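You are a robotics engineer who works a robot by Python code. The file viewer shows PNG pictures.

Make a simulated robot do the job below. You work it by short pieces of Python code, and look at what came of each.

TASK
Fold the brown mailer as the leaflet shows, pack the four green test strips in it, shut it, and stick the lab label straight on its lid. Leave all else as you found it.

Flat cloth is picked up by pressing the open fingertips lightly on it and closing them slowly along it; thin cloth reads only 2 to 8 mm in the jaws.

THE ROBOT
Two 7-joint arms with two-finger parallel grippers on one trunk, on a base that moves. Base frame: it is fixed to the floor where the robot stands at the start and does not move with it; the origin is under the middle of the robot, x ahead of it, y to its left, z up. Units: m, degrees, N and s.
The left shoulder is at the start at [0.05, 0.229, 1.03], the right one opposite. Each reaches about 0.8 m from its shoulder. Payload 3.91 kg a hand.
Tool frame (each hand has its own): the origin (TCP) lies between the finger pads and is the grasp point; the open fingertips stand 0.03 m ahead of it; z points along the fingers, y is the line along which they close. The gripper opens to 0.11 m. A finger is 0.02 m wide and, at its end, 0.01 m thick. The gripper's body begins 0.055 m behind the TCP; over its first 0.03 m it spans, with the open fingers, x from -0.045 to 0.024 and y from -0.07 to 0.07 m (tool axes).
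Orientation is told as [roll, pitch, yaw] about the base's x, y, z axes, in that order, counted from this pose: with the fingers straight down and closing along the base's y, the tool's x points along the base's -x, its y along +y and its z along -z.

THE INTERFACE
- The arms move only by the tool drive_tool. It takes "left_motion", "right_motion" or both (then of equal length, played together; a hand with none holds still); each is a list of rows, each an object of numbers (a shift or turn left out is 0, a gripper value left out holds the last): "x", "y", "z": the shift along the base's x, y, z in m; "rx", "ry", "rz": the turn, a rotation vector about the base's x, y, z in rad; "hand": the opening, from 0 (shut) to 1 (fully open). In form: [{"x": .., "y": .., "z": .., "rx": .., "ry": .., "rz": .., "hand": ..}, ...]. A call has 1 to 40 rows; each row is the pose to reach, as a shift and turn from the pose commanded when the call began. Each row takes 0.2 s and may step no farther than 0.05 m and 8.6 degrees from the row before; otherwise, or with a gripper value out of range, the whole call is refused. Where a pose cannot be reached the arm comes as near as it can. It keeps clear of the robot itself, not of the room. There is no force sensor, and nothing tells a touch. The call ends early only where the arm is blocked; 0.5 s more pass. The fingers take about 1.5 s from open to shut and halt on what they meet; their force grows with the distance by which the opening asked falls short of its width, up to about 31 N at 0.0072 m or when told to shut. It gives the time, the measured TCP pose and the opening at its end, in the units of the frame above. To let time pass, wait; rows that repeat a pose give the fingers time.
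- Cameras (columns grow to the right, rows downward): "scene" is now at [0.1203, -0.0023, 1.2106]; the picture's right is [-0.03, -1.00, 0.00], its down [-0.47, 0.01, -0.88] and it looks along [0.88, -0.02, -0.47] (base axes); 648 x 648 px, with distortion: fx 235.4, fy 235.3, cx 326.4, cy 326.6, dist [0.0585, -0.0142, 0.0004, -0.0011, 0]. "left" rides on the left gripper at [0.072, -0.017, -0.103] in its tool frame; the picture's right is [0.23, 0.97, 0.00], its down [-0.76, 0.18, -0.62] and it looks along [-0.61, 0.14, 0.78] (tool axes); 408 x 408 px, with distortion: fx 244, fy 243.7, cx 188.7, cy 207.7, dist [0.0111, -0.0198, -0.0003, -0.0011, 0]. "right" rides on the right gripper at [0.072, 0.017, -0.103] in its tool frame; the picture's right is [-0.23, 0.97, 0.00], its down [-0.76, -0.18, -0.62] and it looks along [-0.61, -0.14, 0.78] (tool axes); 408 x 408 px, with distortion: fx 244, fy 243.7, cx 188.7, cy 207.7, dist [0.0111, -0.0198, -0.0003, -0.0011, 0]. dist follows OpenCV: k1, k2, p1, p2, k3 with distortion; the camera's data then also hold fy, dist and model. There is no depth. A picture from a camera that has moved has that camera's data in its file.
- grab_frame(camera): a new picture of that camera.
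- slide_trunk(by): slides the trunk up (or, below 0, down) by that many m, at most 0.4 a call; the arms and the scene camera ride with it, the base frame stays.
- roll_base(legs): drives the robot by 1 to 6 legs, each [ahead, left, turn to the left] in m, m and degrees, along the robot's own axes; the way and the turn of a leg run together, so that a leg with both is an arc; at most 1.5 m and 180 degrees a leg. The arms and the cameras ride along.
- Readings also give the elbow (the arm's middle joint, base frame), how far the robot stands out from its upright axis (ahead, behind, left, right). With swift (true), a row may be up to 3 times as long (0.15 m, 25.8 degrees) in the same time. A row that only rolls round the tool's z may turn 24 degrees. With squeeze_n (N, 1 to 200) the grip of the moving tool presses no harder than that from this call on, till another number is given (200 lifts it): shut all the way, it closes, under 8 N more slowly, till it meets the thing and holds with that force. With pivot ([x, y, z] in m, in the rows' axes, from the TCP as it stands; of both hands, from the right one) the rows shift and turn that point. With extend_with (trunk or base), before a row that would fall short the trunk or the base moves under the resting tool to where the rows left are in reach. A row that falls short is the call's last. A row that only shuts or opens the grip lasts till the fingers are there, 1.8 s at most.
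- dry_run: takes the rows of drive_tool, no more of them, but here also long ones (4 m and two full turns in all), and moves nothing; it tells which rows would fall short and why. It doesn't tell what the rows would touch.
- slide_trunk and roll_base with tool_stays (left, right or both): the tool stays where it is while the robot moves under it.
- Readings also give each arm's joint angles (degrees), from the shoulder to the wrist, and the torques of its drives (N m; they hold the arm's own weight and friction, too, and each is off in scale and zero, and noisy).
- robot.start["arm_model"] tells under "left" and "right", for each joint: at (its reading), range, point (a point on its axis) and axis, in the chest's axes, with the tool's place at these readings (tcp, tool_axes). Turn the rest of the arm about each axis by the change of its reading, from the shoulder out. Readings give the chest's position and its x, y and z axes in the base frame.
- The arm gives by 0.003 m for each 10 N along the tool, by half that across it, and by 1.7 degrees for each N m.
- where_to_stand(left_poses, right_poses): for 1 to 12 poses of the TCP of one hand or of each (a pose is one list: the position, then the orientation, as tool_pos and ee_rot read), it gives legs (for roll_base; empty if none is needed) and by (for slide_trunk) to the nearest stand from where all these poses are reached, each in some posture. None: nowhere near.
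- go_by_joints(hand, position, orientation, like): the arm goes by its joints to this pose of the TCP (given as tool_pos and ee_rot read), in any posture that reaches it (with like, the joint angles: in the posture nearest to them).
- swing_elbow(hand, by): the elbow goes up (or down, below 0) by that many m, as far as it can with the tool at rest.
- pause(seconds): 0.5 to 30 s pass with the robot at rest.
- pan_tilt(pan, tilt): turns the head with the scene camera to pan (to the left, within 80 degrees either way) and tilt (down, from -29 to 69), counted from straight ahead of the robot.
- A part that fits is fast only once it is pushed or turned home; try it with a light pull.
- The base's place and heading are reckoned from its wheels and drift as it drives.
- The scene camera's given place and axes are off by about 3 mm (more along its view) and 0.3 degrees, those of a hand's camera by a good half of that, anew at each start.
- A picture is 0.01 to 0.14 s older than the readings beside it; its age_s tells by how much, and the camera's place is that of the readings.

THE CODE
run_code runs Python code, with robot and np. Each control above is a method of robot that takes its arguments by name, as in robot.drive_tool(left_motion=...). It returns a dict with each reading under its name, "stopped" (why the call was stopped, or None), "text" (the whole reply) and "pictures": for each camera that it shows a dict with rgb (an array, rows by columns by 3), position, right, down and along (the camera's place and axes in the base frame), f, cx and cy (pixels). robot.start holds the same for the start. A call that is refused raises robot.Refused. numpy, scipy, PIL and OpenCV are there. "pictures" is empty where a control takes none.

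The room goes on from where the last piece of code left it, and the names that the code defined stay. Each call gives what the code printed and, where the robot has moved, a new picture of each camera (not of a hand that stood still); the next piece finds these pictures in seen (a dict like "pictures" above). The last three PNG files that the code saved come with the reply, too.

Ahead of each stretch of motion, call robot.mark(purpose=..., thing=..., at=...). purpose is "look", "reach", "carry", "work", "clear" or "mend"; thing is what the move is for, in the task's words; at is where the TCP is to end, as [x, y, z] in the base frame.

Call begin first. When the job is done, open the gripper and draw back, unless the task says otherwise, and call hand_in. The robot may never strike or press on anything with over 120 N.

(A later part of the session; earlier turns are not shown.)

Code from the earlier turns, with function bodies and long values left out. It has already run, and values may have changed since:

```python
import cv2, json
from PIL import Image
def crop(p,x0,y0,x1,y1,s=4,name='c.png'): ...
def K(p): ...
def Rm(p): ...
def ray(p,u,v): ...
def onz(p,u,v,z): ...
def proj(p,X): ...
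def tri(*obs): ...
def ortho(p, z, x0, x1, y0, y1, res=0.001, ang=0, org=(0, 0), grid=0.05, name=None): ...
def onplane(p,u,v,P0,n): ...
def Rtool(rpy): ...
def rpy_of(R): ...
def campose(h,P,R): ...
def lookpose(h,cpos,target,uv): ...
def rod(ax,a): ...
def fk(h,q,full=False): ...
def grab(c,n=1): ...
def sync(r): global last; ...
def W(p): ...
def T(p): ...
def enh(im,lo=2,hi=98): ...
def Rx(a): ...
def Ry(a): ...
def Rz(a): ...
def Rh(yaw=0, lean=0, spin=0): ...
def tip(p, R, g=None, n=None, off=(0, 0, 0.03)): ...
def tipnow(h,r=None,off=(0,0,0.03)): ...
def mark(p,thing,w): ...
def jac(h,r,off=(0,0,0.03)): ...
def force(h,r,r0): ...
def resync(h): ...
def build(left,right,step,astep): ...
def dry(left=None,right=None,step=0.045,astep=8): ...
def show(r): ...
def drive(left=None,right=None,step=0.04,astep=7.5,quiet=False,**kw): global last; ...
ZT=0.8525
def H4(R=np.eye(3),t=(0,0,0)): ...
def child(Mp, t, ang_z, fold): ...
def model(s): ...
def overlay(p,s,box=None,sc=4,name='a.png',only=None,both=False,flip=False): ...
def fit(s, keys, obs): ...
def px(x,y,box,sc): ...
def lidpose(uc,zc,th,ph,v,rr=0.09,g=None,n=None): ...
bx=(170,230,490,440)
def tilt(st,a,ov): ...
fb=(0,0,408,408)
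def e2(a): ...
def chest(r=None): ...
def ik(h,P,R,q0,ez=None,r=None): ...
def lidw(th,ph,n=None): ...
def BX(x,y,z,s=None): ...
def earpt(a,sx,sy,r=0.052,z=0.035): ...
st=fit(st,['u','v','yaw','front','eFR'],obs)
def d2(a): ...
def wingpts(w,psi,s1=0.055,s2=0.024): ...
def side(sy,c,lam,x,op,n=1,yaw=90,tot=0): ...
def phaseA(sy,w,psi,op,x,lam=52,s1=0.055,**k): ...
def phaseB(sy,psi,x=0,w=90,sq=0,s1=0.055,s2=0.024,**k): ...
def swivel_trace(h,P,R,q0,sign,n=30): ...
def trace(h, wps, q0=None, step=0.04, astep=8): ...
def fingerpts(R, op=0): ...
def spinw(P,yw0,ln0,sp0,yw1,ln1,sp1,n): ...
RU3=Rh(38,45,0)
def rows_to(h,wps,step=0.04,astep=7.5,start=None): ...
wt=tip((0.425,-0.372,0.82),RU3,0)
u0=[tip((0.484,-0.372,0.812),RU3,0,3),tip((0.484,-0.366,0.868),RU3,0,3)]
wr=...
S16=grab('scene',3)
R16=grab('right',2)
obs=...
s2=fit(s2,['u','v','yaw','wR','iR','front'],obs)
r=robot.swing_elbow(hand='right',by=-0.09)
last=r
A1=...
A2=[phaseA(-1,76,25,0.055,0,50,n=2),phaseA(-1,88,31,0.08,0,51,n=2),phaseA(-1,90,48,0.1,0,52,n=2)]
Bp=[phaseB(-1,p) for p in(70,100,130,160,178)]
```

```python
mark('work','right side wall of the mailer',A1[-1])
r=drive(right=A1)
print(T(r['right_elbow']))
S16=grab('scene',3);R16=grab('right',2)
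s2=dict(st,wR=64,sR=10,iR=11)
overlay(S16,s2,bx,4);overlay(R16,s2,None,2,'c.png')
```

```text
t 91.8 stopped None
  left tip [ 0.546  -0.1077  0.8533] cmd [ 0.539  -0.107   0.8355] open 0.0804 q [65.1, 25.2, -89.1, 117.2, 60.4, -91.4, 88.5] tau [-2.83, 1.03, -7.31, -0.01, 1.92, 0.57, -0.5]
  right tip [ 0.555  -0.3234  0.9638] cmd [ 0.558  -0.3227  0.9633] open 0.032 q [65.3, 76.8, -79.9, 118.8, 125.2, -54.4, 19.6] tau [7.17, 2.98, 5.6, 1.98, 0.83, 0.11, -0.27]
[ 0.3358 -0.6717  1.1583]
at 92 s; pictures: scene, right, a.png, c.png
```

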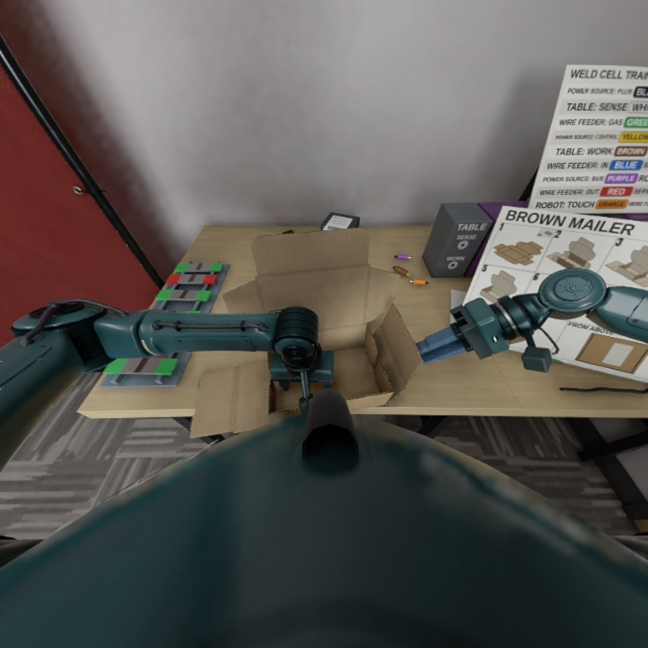

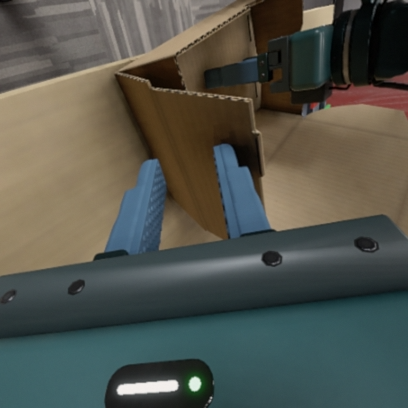

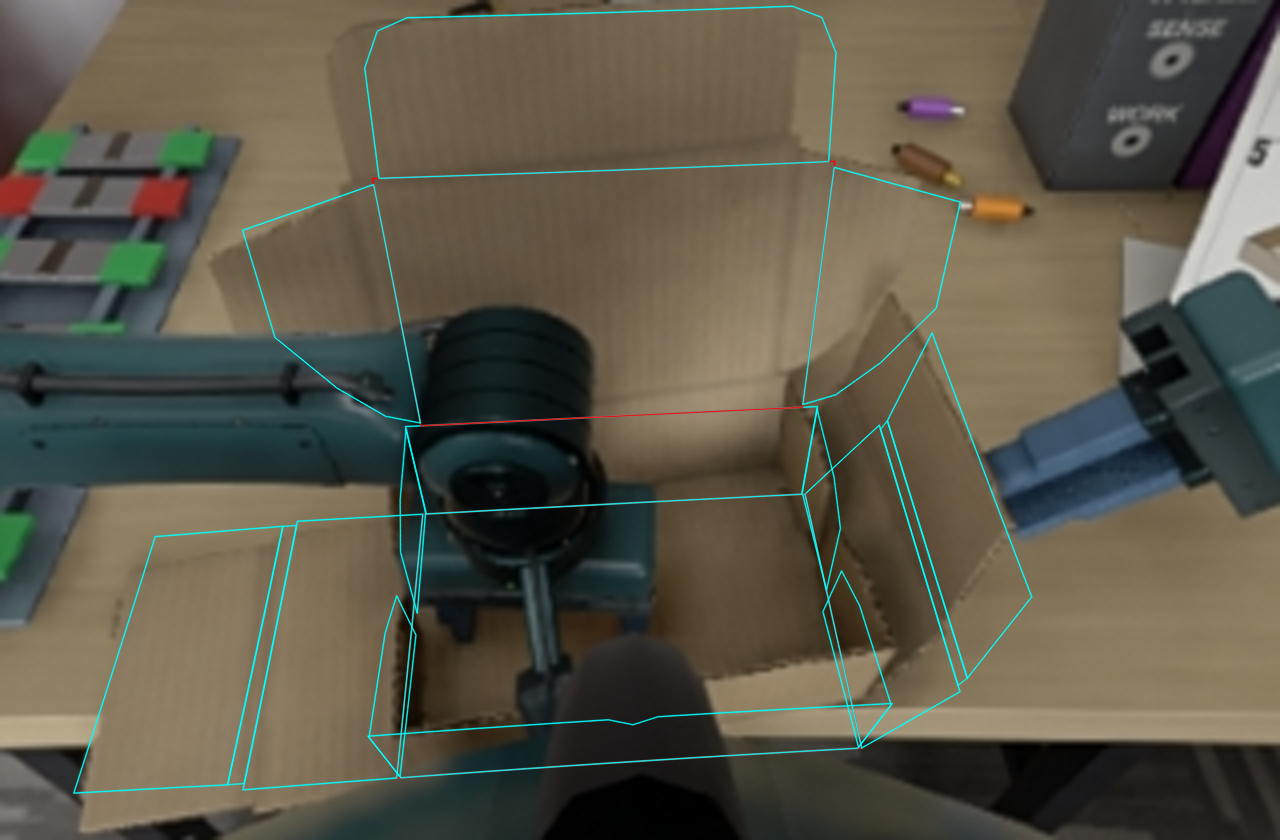

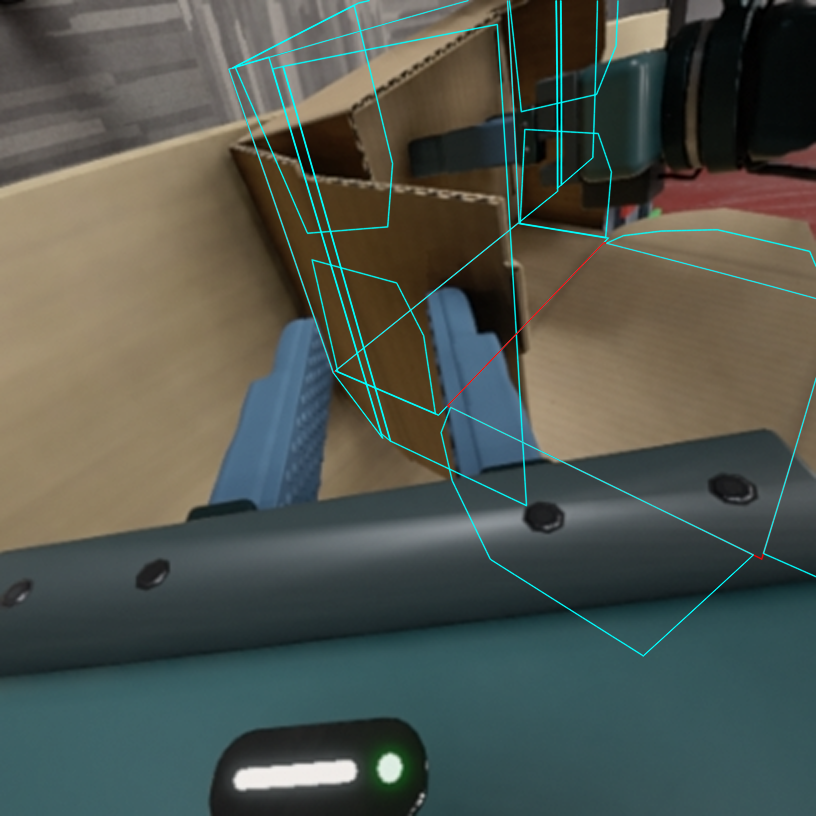

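```python
obs=[(S16,'iL',1,*px(133,567,bx,4)),(S16,'iL',2,*px(80,832,bx,4)),(S16,'iR',2,*px(890,291,bx,4)),(R16,'iR',1,*px(499,200,fb,2)),(R16,'wR',0,*px(236,147,fb,2)),(S16,'front',5,*px(893,648,bx,4)),(R16,'front',5,*px(355,108,fb,2)),(R16,'wR',1,*px(303,173,fb,2)),(S16,'base',1,*px(781,468,bx,4)),(S16,'back',1,*px(789,371,bx,4))]
s2['sR']=10
s2=fit(s2,['u','v','yaw','wR','iR','front','back'],obs)
st.update(u=s2['u'],v=s2['v'],yaw=s2['yaw'],front=s2['front'],back=s2['back'])
overlay(S16,s2,bx,4);overlay(R16,s2,None,2,'c.png')
def inbox(p):return Rz(-st['yaw'])@(np.array(p)-[st['u'],st['v'],ZT])
print(inbox(tipnow('right')),inbox(tipnow('left')),inbox(tipnow('right',off=(0,0.016,0.03))),inbox(tipnow('right',off=(0,-0.016,0.03))),wingpts(s2['wR'],10+s2['iR']))
print(last['chest position'],last['chest axes'],last['robot x, y, heading'])
```

```text
{'u': 0.5638, 'v': -0.1475, 'yaw': 10.0995, 'wR': 68.8701, 'iR': 2.4787, 'front': 84.4125, 'back': 81.6767} res [ 0.2  0.3  1.1  0.6  1.3 -0.9  1.7  1.6  0.7 -0.1  1.4 -0.7  1.7 -0.7
 -1.8 -2.1  0.3 -2.   0.1 -0.1]
[-0.0395 -0.1716  0.1113] [-0.0105  0.0423  0.0008] [-0.0383 -0.1613  0.1236] [-0.0406 -0.1818  0.0991] (array([0.1574, 0.1312]), array([0.1287, 0.0214]))
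[0.23, -0.0983, 1.1934] [[0.9754, 0.2204, 0.0016], [-0.2204, 0.9754, 0.0003], [-0.0015, -0.0007, 1.0]] [0.2319, -0.0967, 12.5]
at 92 s; pictures: a.png, c.png
```

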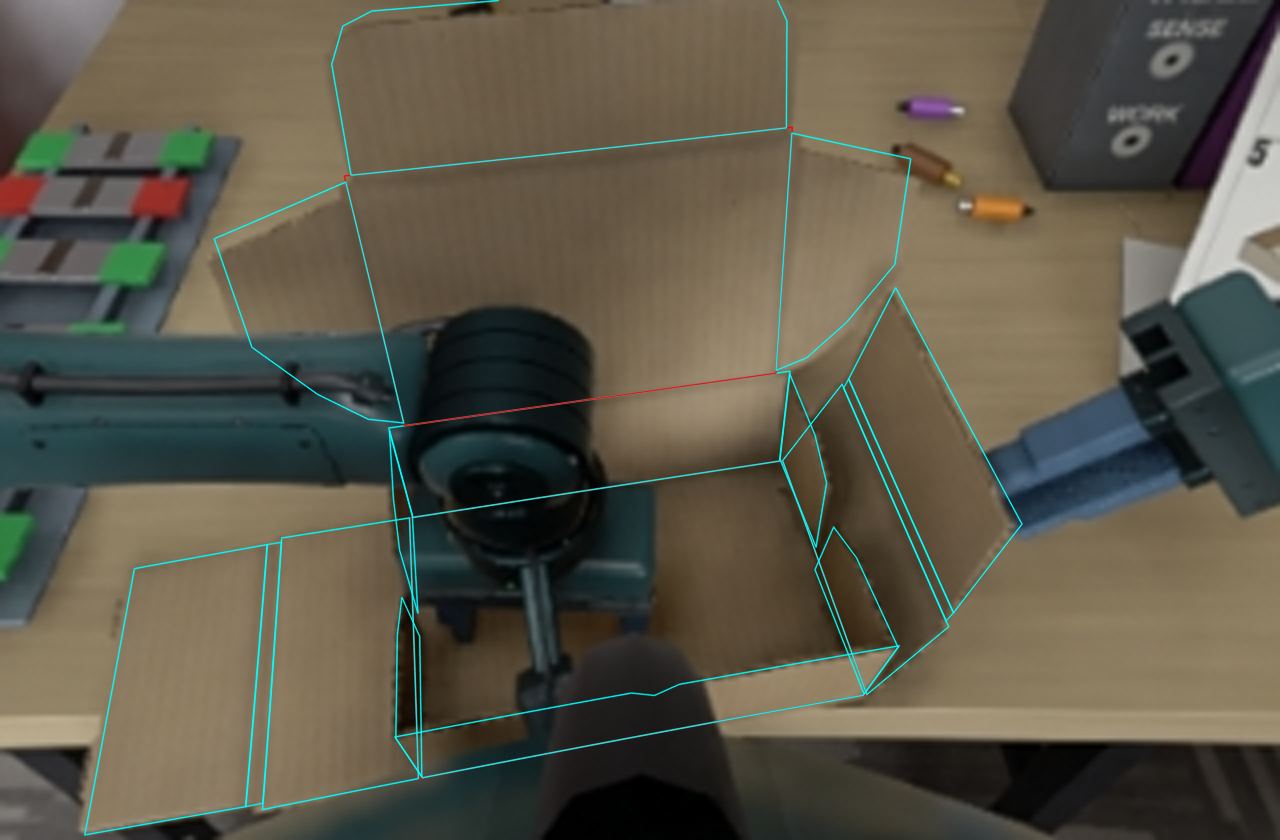

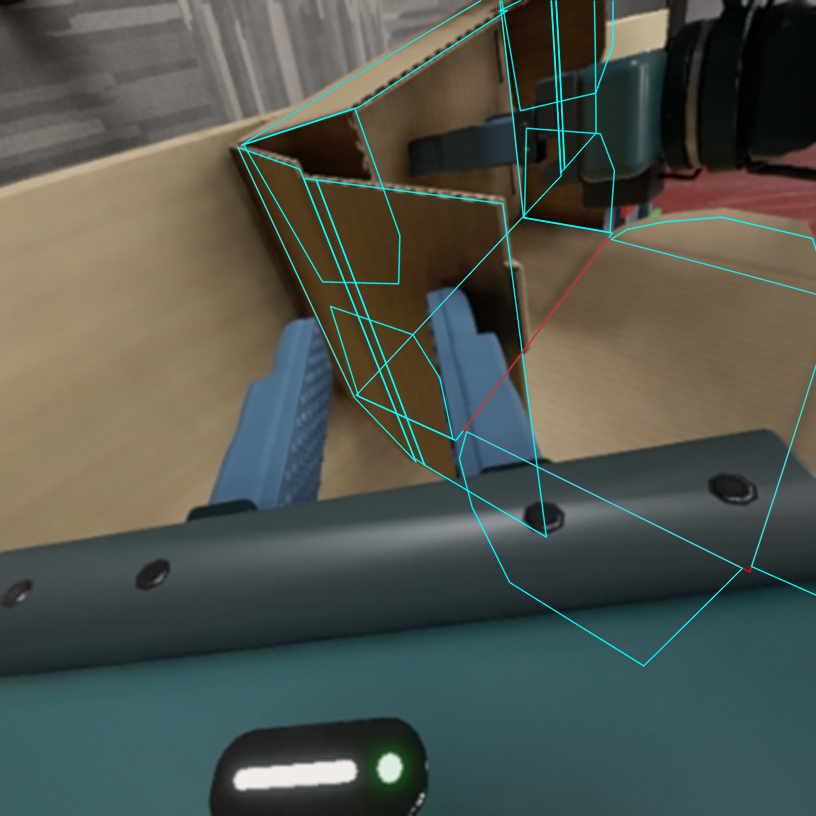

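```python
XR=-0.039
A2=[phaseA(-1,77,17,0.05,XR,50,n=2),phaseA(-1,88,22,0.075,XR,51,n=2),phaseA(-1,90,40,0.095,XR,53,n=2),phaseA(-1,90,58,0.1,XR,53,n=1),phaseB(-1,72,XR,n=1),phaseB(-1,84,XR,n=1)]
mark('work','right side wall of the mailer',A2[-1])
r=drive(right=A2)
print(T(r['right_elbow']))
S16=grab('scene',3);R16=grab('right',2)
s2=dict(st,wR=90,sR=42,iR=42)
overlay(S16,s2,bx,4);overlay(R16,s2,None,2,'c.png')
```

```text
t 94.0 stopped None
  left tip [ 0.5459 -0.1078  0.8533] cmd [ 0.539  -0.107   0.8355] open 0.0804 q [65.2, 25.2, -89.1, 117.2, 60.4, -91.4, 88.5] tau [-2.6, 1.19, -7.38, -0.1, 1.95, 0.6, -0.52]
  right tip [ 0.5393 -0.2425  0.91  ] cmd [ 0.541  -0.242   0.9089] open 0.0906 q [63.6, 61.5, -85.6, 119.4, 108.8, -48.9, 30.9] tau [8.6, 1.5, 4.55, 2.7, 0.34, -0.26, -0.23]
[ 0.4002 -0.6422  1.1213]
at 94 s; pictures: scene, right, a.png, c.png
```

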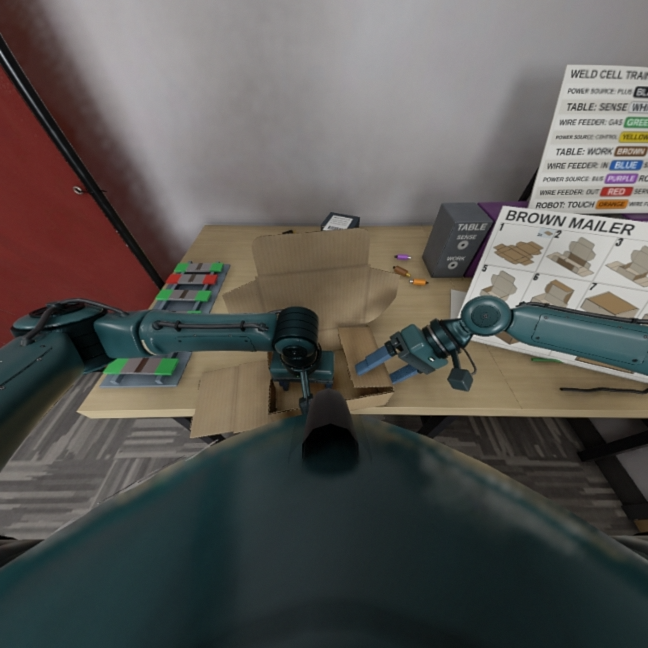

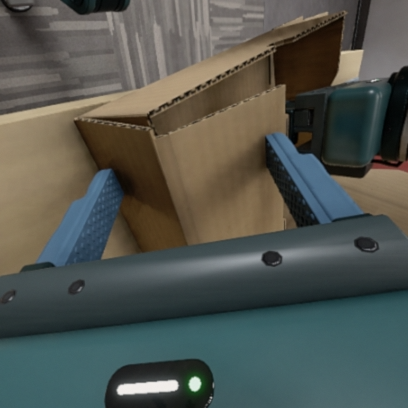

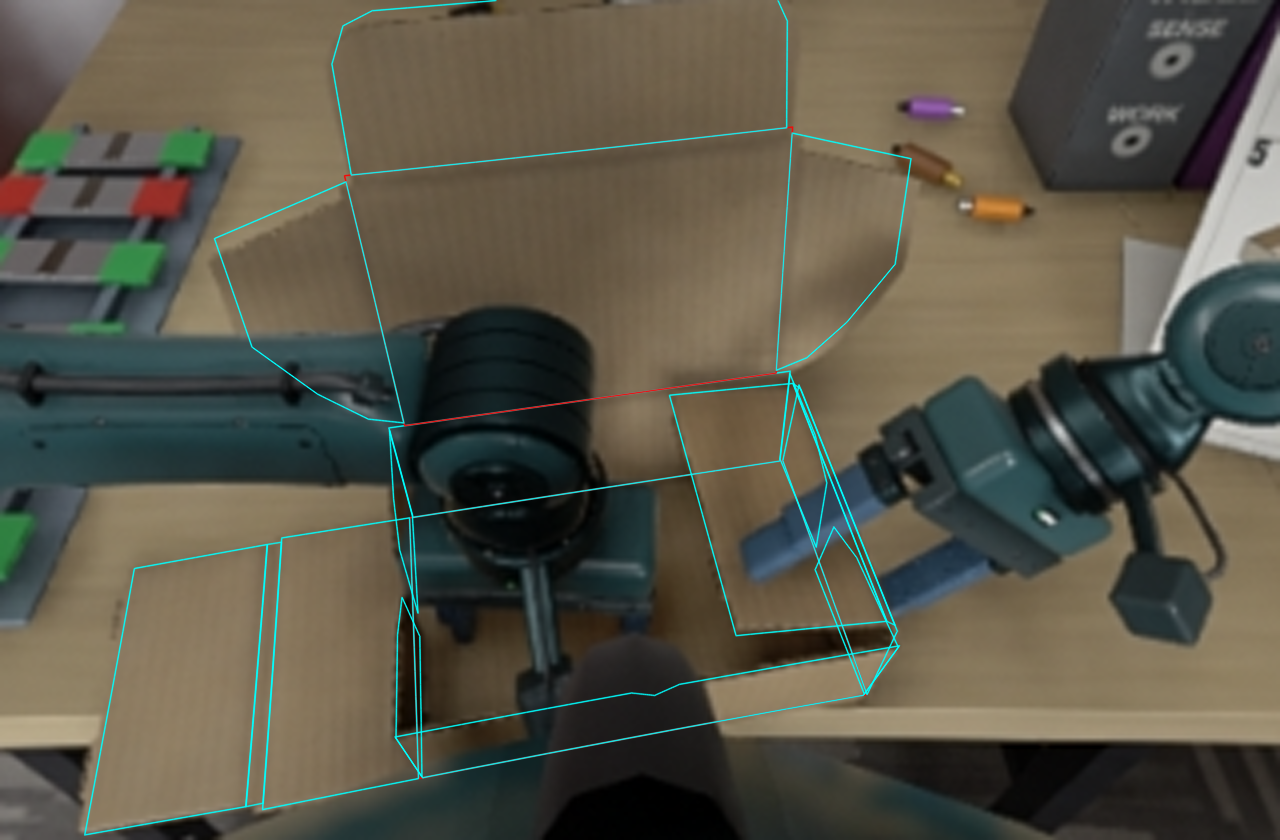

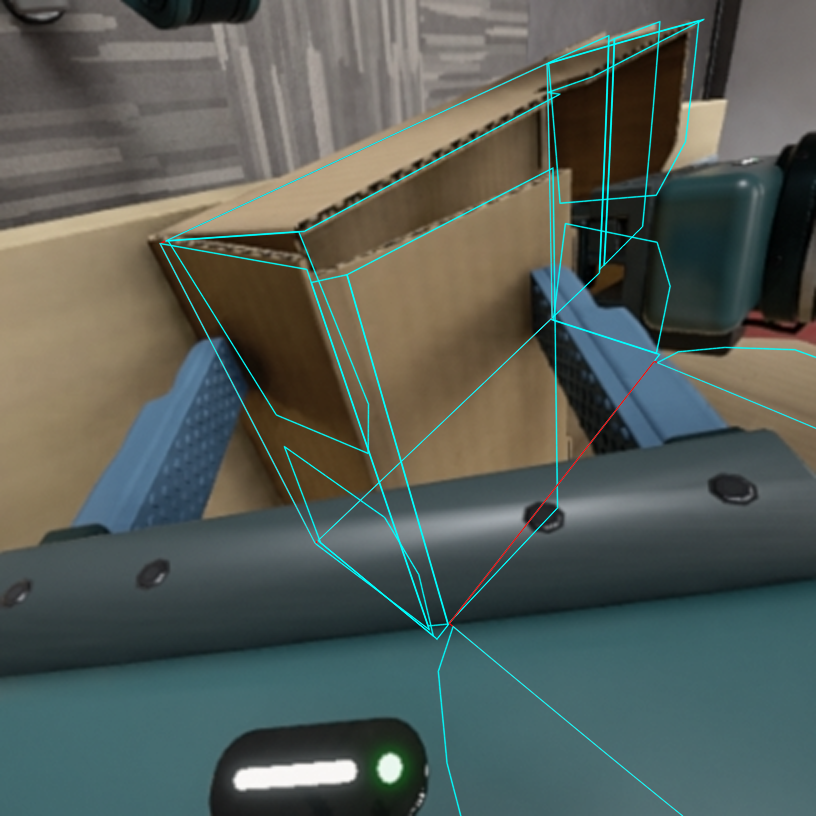

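```python
def phaseC(sy,psi,x,lam,sq=0,s1=0.055,n=1,w=90):
    C1,C2=wingpts(w,psi,s1);g=d2(180-lam);op=(C2[0]-C1[0])/np.cos(np.radians(lam))
    return side(sy,C1-g*op/2,lam,x,op-sq,n)
B1=[phaseB(-1,p,XR) for p in(95,106,117,128,139,149)]
B2=[phaseC(-1,158,XR,6),phaseC(-1,167,XR,3),phaseC(-1,174,XR,1,0.002),phaseC(-1,180,XR,0,0.004)]
dry(right=B1+B2)
mark('work','right side wall of the mailer',B2[-1])
r=drive(right=B1)
S16=grab('scene',3);R16=grab('right',2);L16=grab('left',2)
s2=dict(st,wR=90,sR=75,iR=74)
overlay(S16,s2,bx,4);overlay(R16,s2,None,2,'c.png');overlay(L16,s2,None,2,'b.png')
```

```text
10 every row is in reach
t 95.5 stopped None
  left tip [ 0.5459 -0.1078  0.8533] cmd [ 0.539  -0.107   0.8355] open 0.0804 q [65.2, 25.1, -89.1, 117.2, 60.4, -91.4, 88.4] tau [-2.7, 1.5, -7.36, 0.08, 1.94, 0.62, -0.53]
  right tip [ 0.5439 -0.2538  0.881 ] cmd [ 0.5429 -0.2525  0.8799] open 0.0399 q [76.9, 44.0, -95.3, 123.5, 77.1, -74.4, 69.9] tau [9.99, -0.24, 4.69, 1.01, -0.15, 0.11, -0.34]
at 96 s; pictures: scene, right, a.png, c.png, b.png
```

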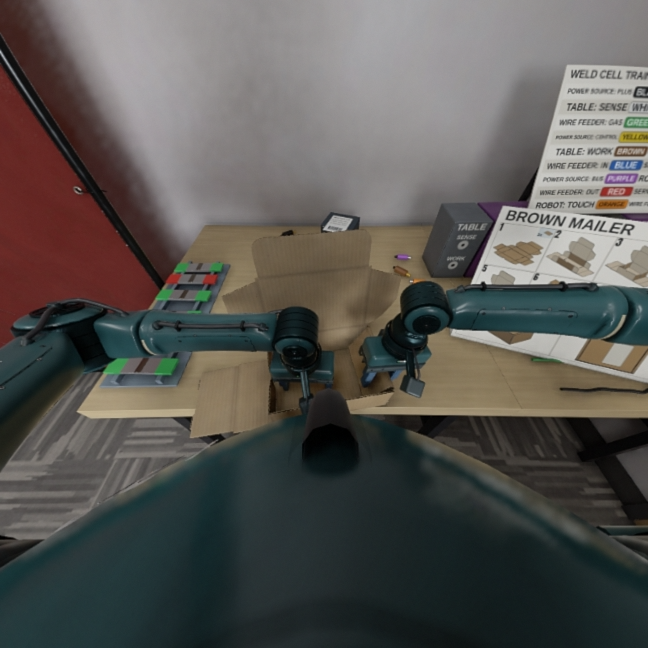

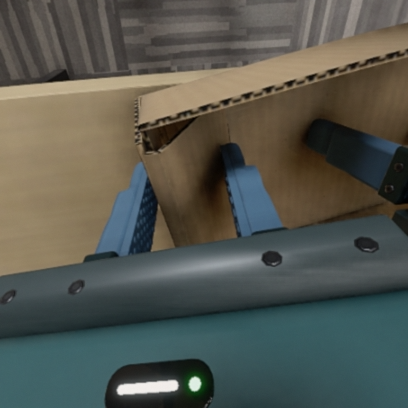

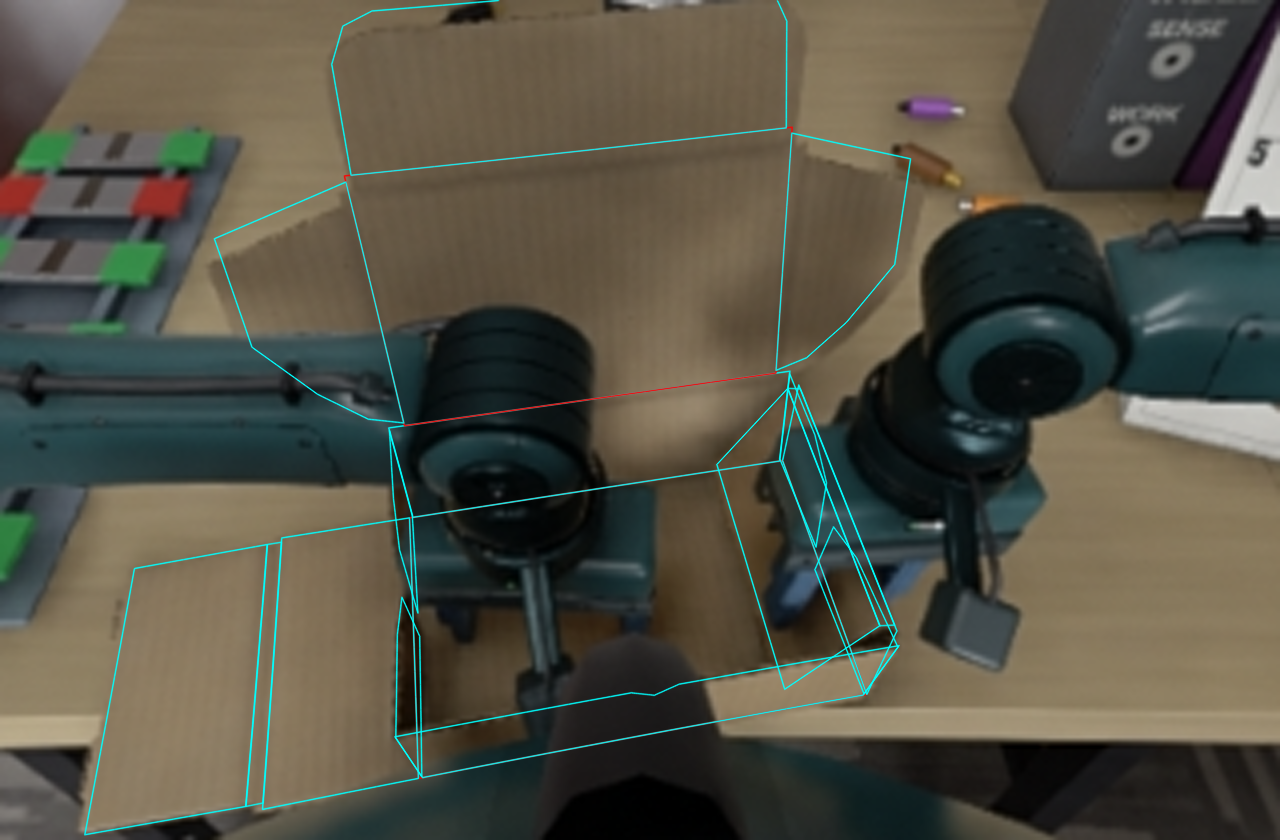

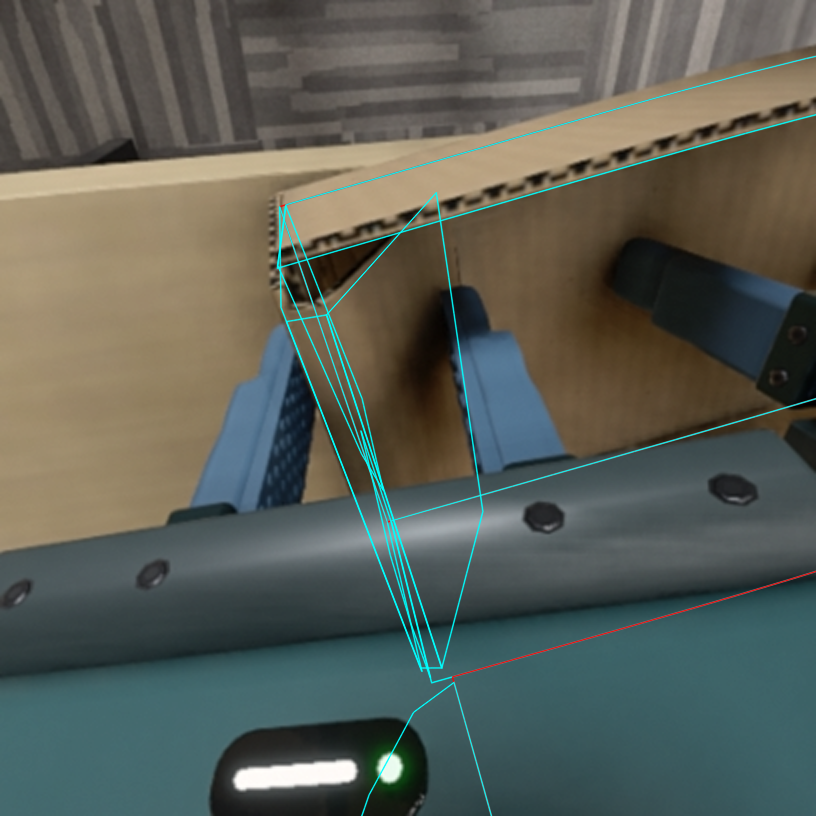

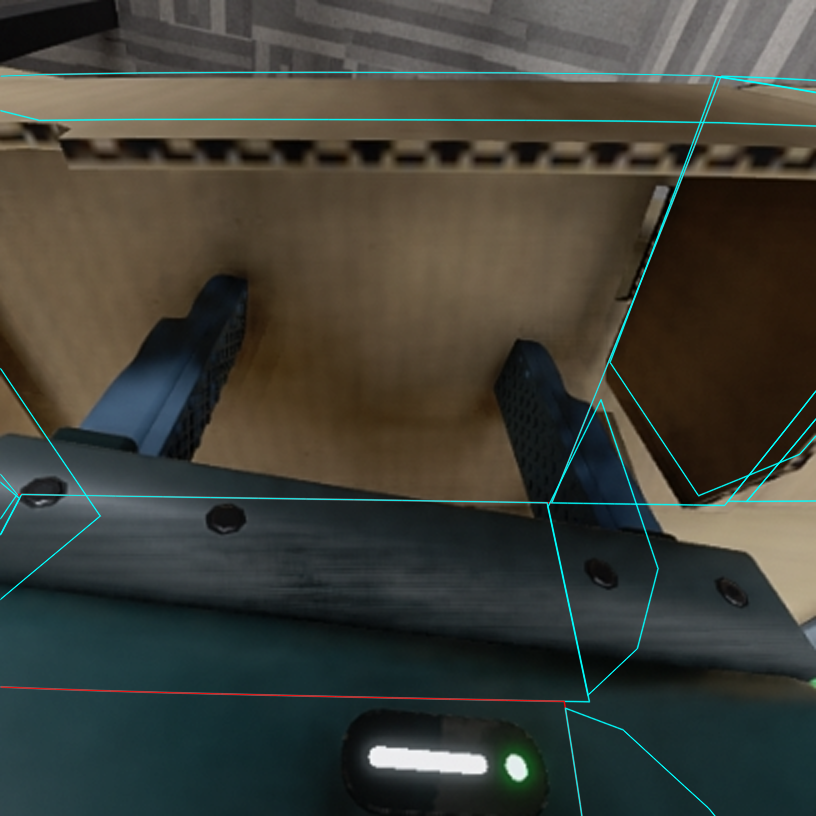

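```python
r=drive(right=B2+[(None,None,0,1)])
S16=grab('scene',3);R16=grab('right',2);L16=grab('left',2)
s2=dict(st,wR=90,sR=90,iR=90)
overlay(S16,s2,bx,4);crop(R16,60,40,300,260,5,'c.png')
```

```text
t 97.1 stopped None
  left tip [ 0.5459 -0.1078  0.8533] cmd [ 0.539  -0.107   0.8355] open 0.0804 q [65.3, 25.3, -89.0, 117.3, 60.6, -91.5, 88.4] tau [-2.8, 0.57, -7.3, -0.14, 1.96, 0.55, -0.4]
  right tip [ 0.5467 -0.2679  0.8748] cmd [ 0.5453 -0.2661  0.872 ] open 0.0089 q [80.0, 39.5, -99.2, 122.6, 74.7, -81.2, 74.7] tau [8.72, -1.88, 3.58, 1.35, 0.21, 0.24, -0.21]
at 97 s; pictures: scene, right, a.png, c.png
```

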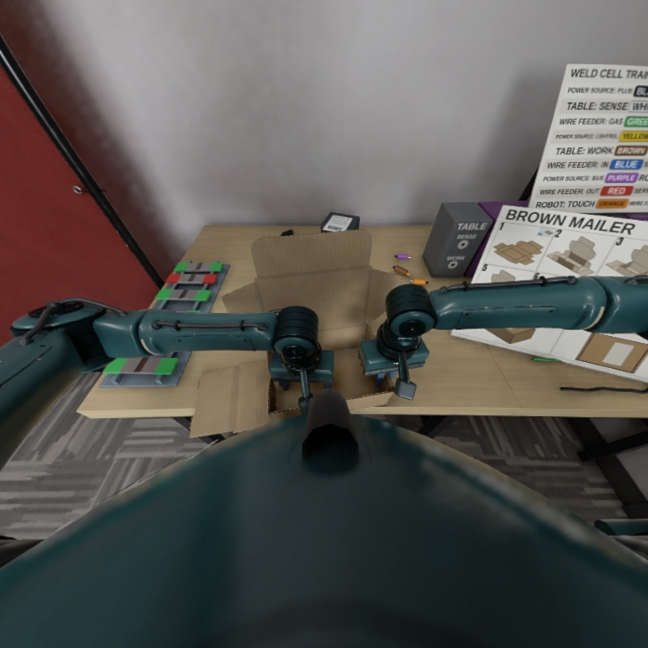

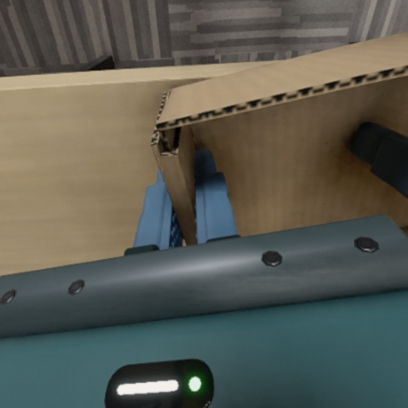

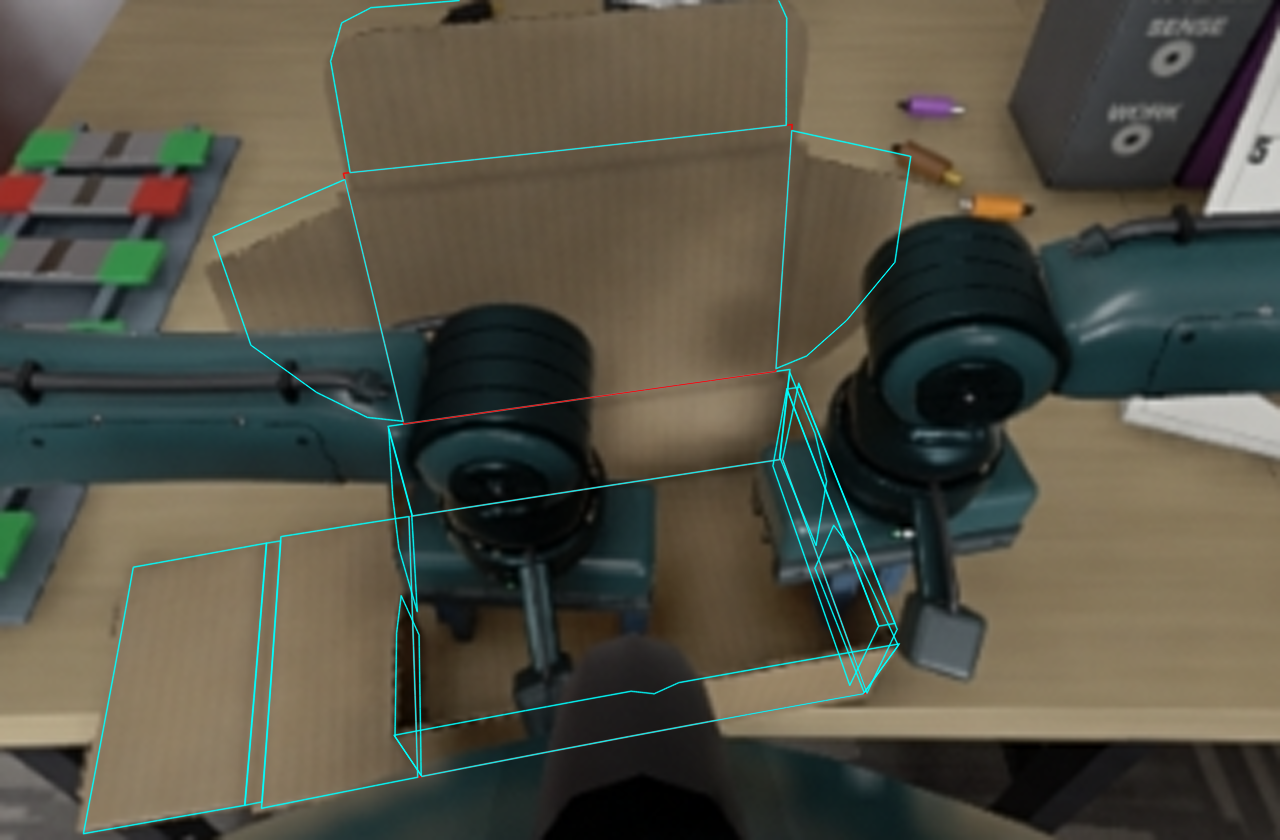

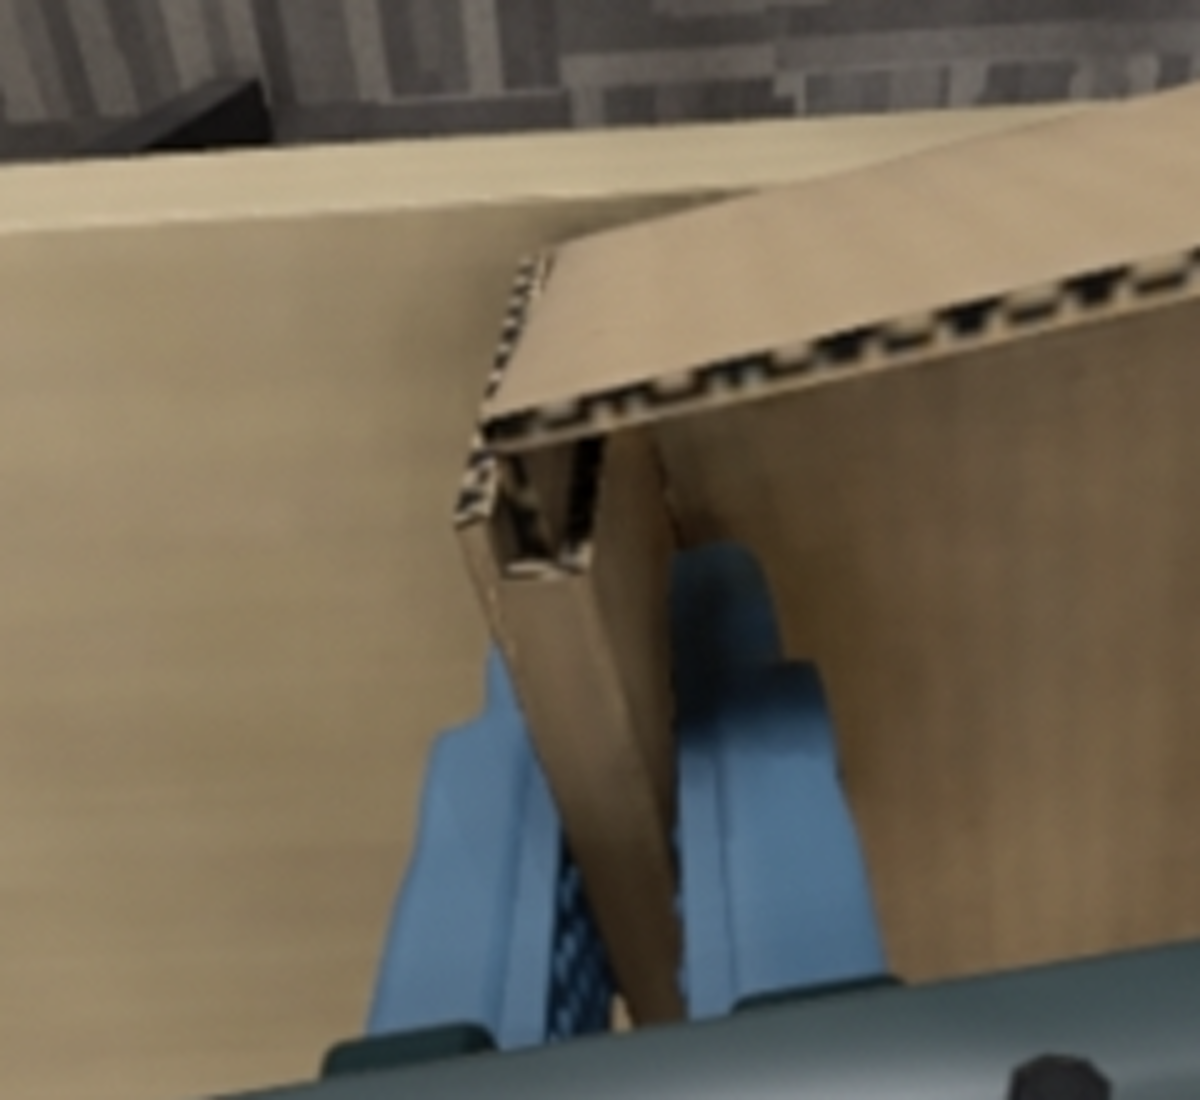

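```python
r=drive(right=[(None,None,0.36,1)])
S16=grab('scene',3);R16=grab('right',2);L16=grab('left',2)
crop(S16,*bx,4,'a.png');crop(R16,60,40,300,260,5,'c.png')
```

```text
t 97.9 stopped None
  left tip [ 0.5459 -0.1078  0.8533] cmd [ 0.539  -0.107   0.8355] open 0.0804 q [65.3, 25.2, -89.0, 117.3, 60.7, -91.5, 88.4] tau [-2.83, 1.38, -7.25, -0.25, 1.8, 0.56, -0.45]
  right tip [ 0.5448 -0.268   0.872 ] cmd [ 0.5453 -0.2661  0.872 ] open 0.0399 q [79.7, 39.3, -99.4, 122.3, 74.7, -80.9, 74.7] tau [10.24, -0.27, 5.17, 1.49, 0.18, -0.38, -0.28]
at 98 s; pictures: scene, right, a.png, c.png
```

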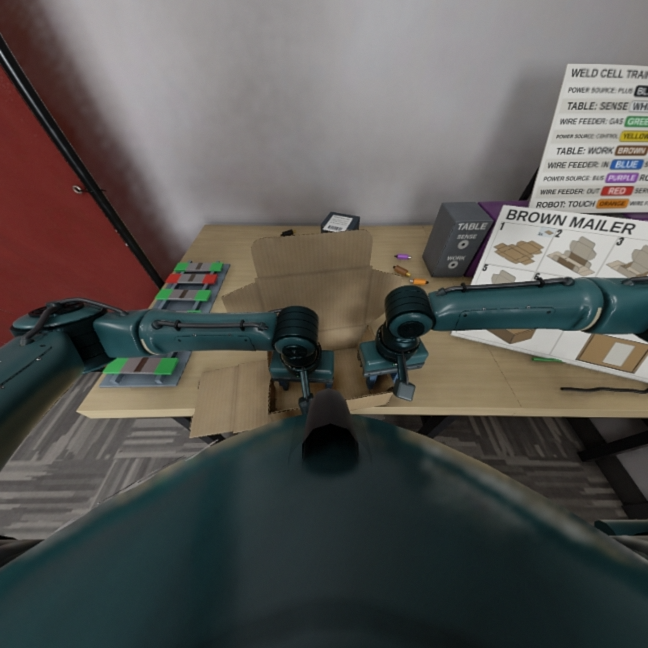

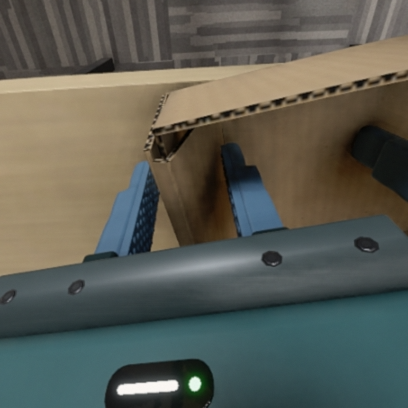

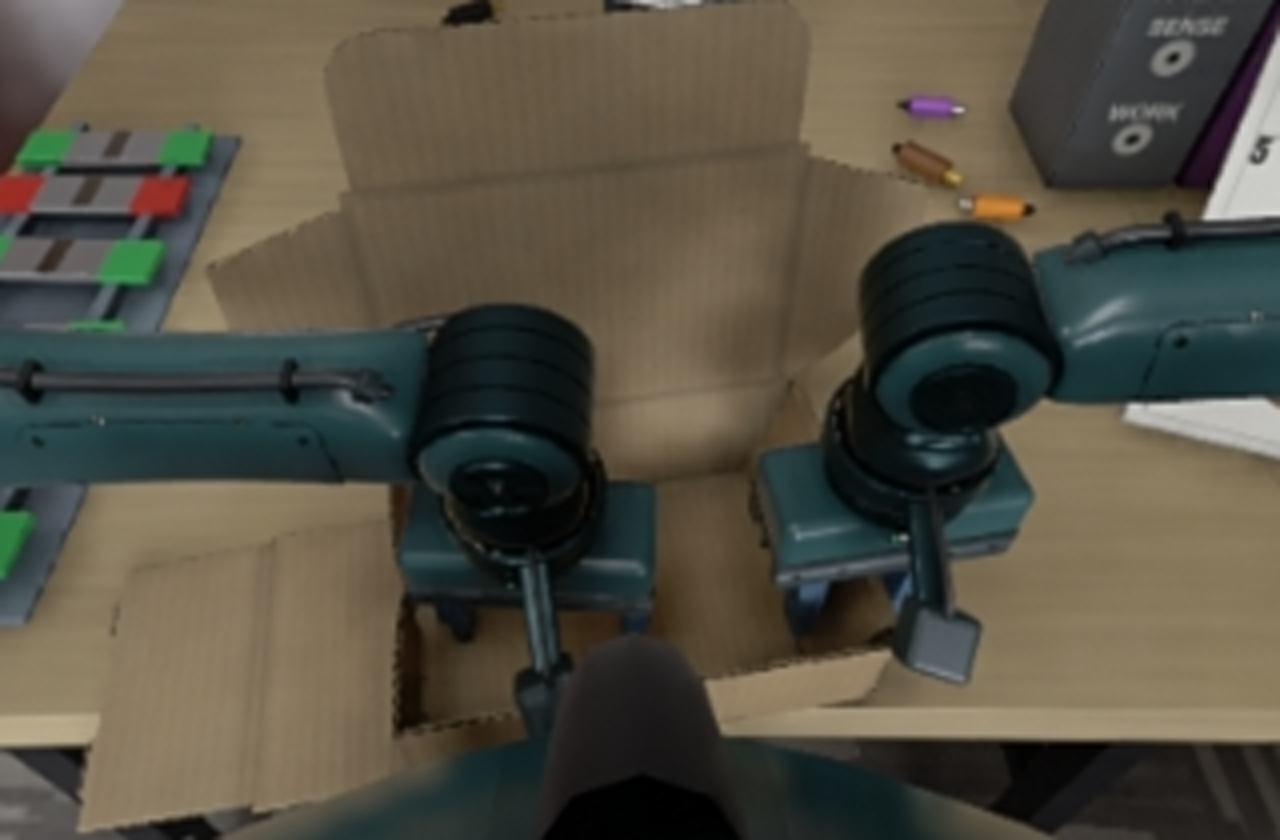

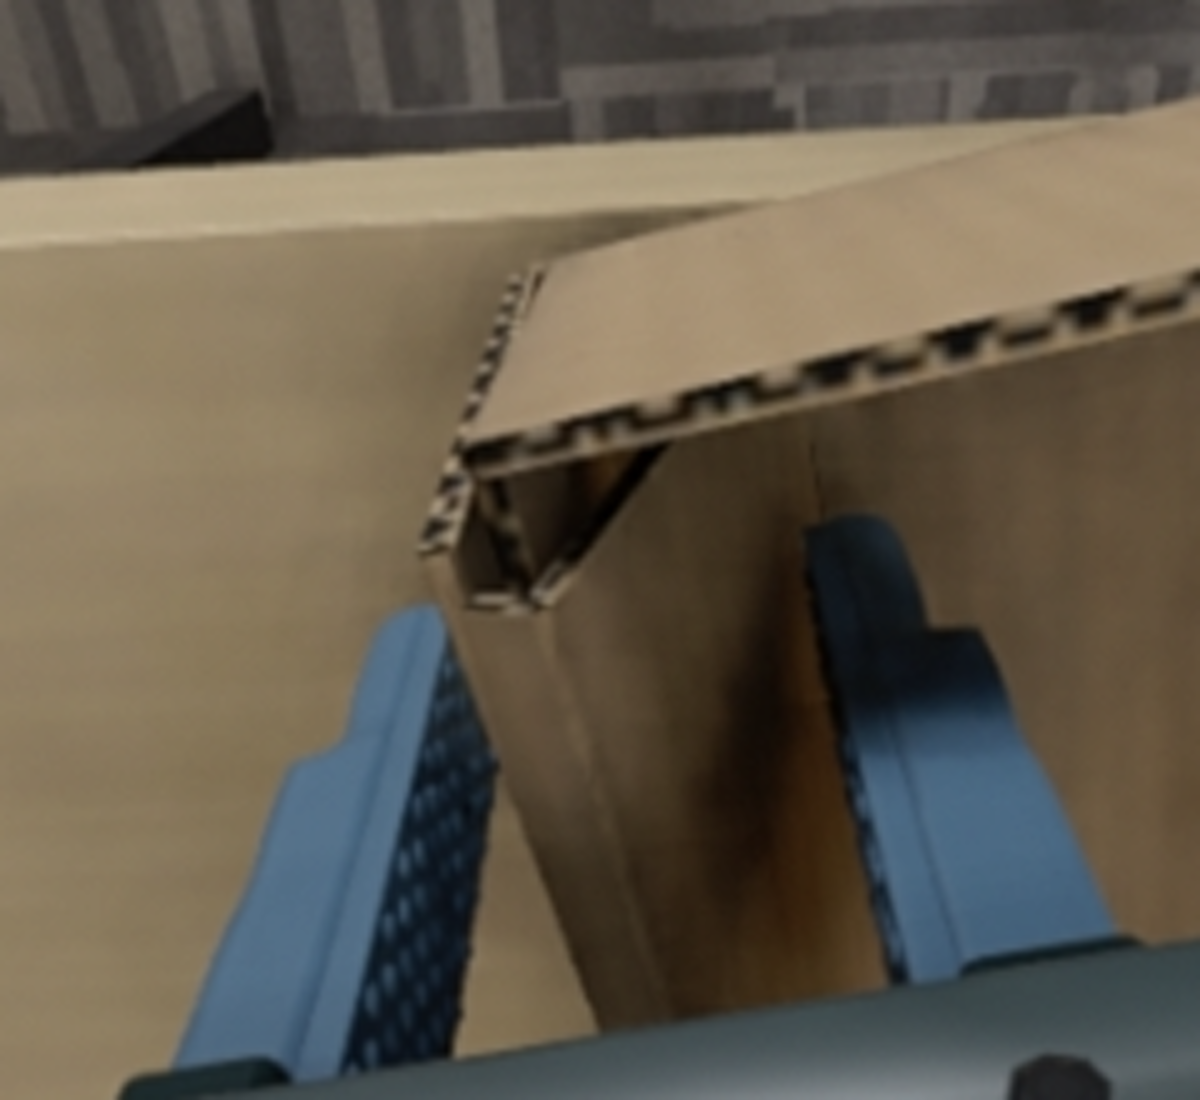

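```python
mark('mend','right side wall of the mailer',B2[-1])
def pinch(sy,x,Y,z,op,n=1):return side(sy,(Y,z),0,x,op,n)
r=drive(right=[pinch(-1,XR,0.1135,0.021,0.02,2),pinch(-1,XR,0.1135,0.017,0.0115,2),pinch(-1,XR,0.1135,0.012,0.009,2)])
S17=grab('scene',3);R17=grab('right',6);L17=grab('left',6)
im=R17['rgb'][90:200,140:250];Image.fromarray(cv2.resize(enh(im,1,99),None,fx=10,fy=10,interpolation=cv2.INTER_CUBIC)).save('a.png')
s2=dict(st,wR=90,sR=90,iR=90,front=87)
overlay(R17,s2,(120,70,280,250),6,'c.png',only=['base','front','wR','sR','iR','eFR']);overlay(L17,s2,None,2,'b.png')
```

```text
t 100.0 stopped None
  left tip [ 0.5458 -0.1078  0.8533] cmd [ 0.539  -0.107   0.8355] open 0.0804 q [65.3, 25.2, -89.0, 117.3, 60.7, -91.5, 88.4] tau [-2.69, 1.09, -7.15, -0.21, 1.83, 0.6, -0.43]
  right tip [ 0.5458 -0.2676  0.8665] cmd [ 0.5453 -0.2661  0.8645] open 0.0101 q [79.0, 39.3, -99.8, 122.1, 73.5, -80.4, 74.7] tau [9.67, -1.35, 4.98, 1.91, 0.23, 0.2, -0.28]
at 100 s; pictures: scene, right, a.png, c.png, b.png
```

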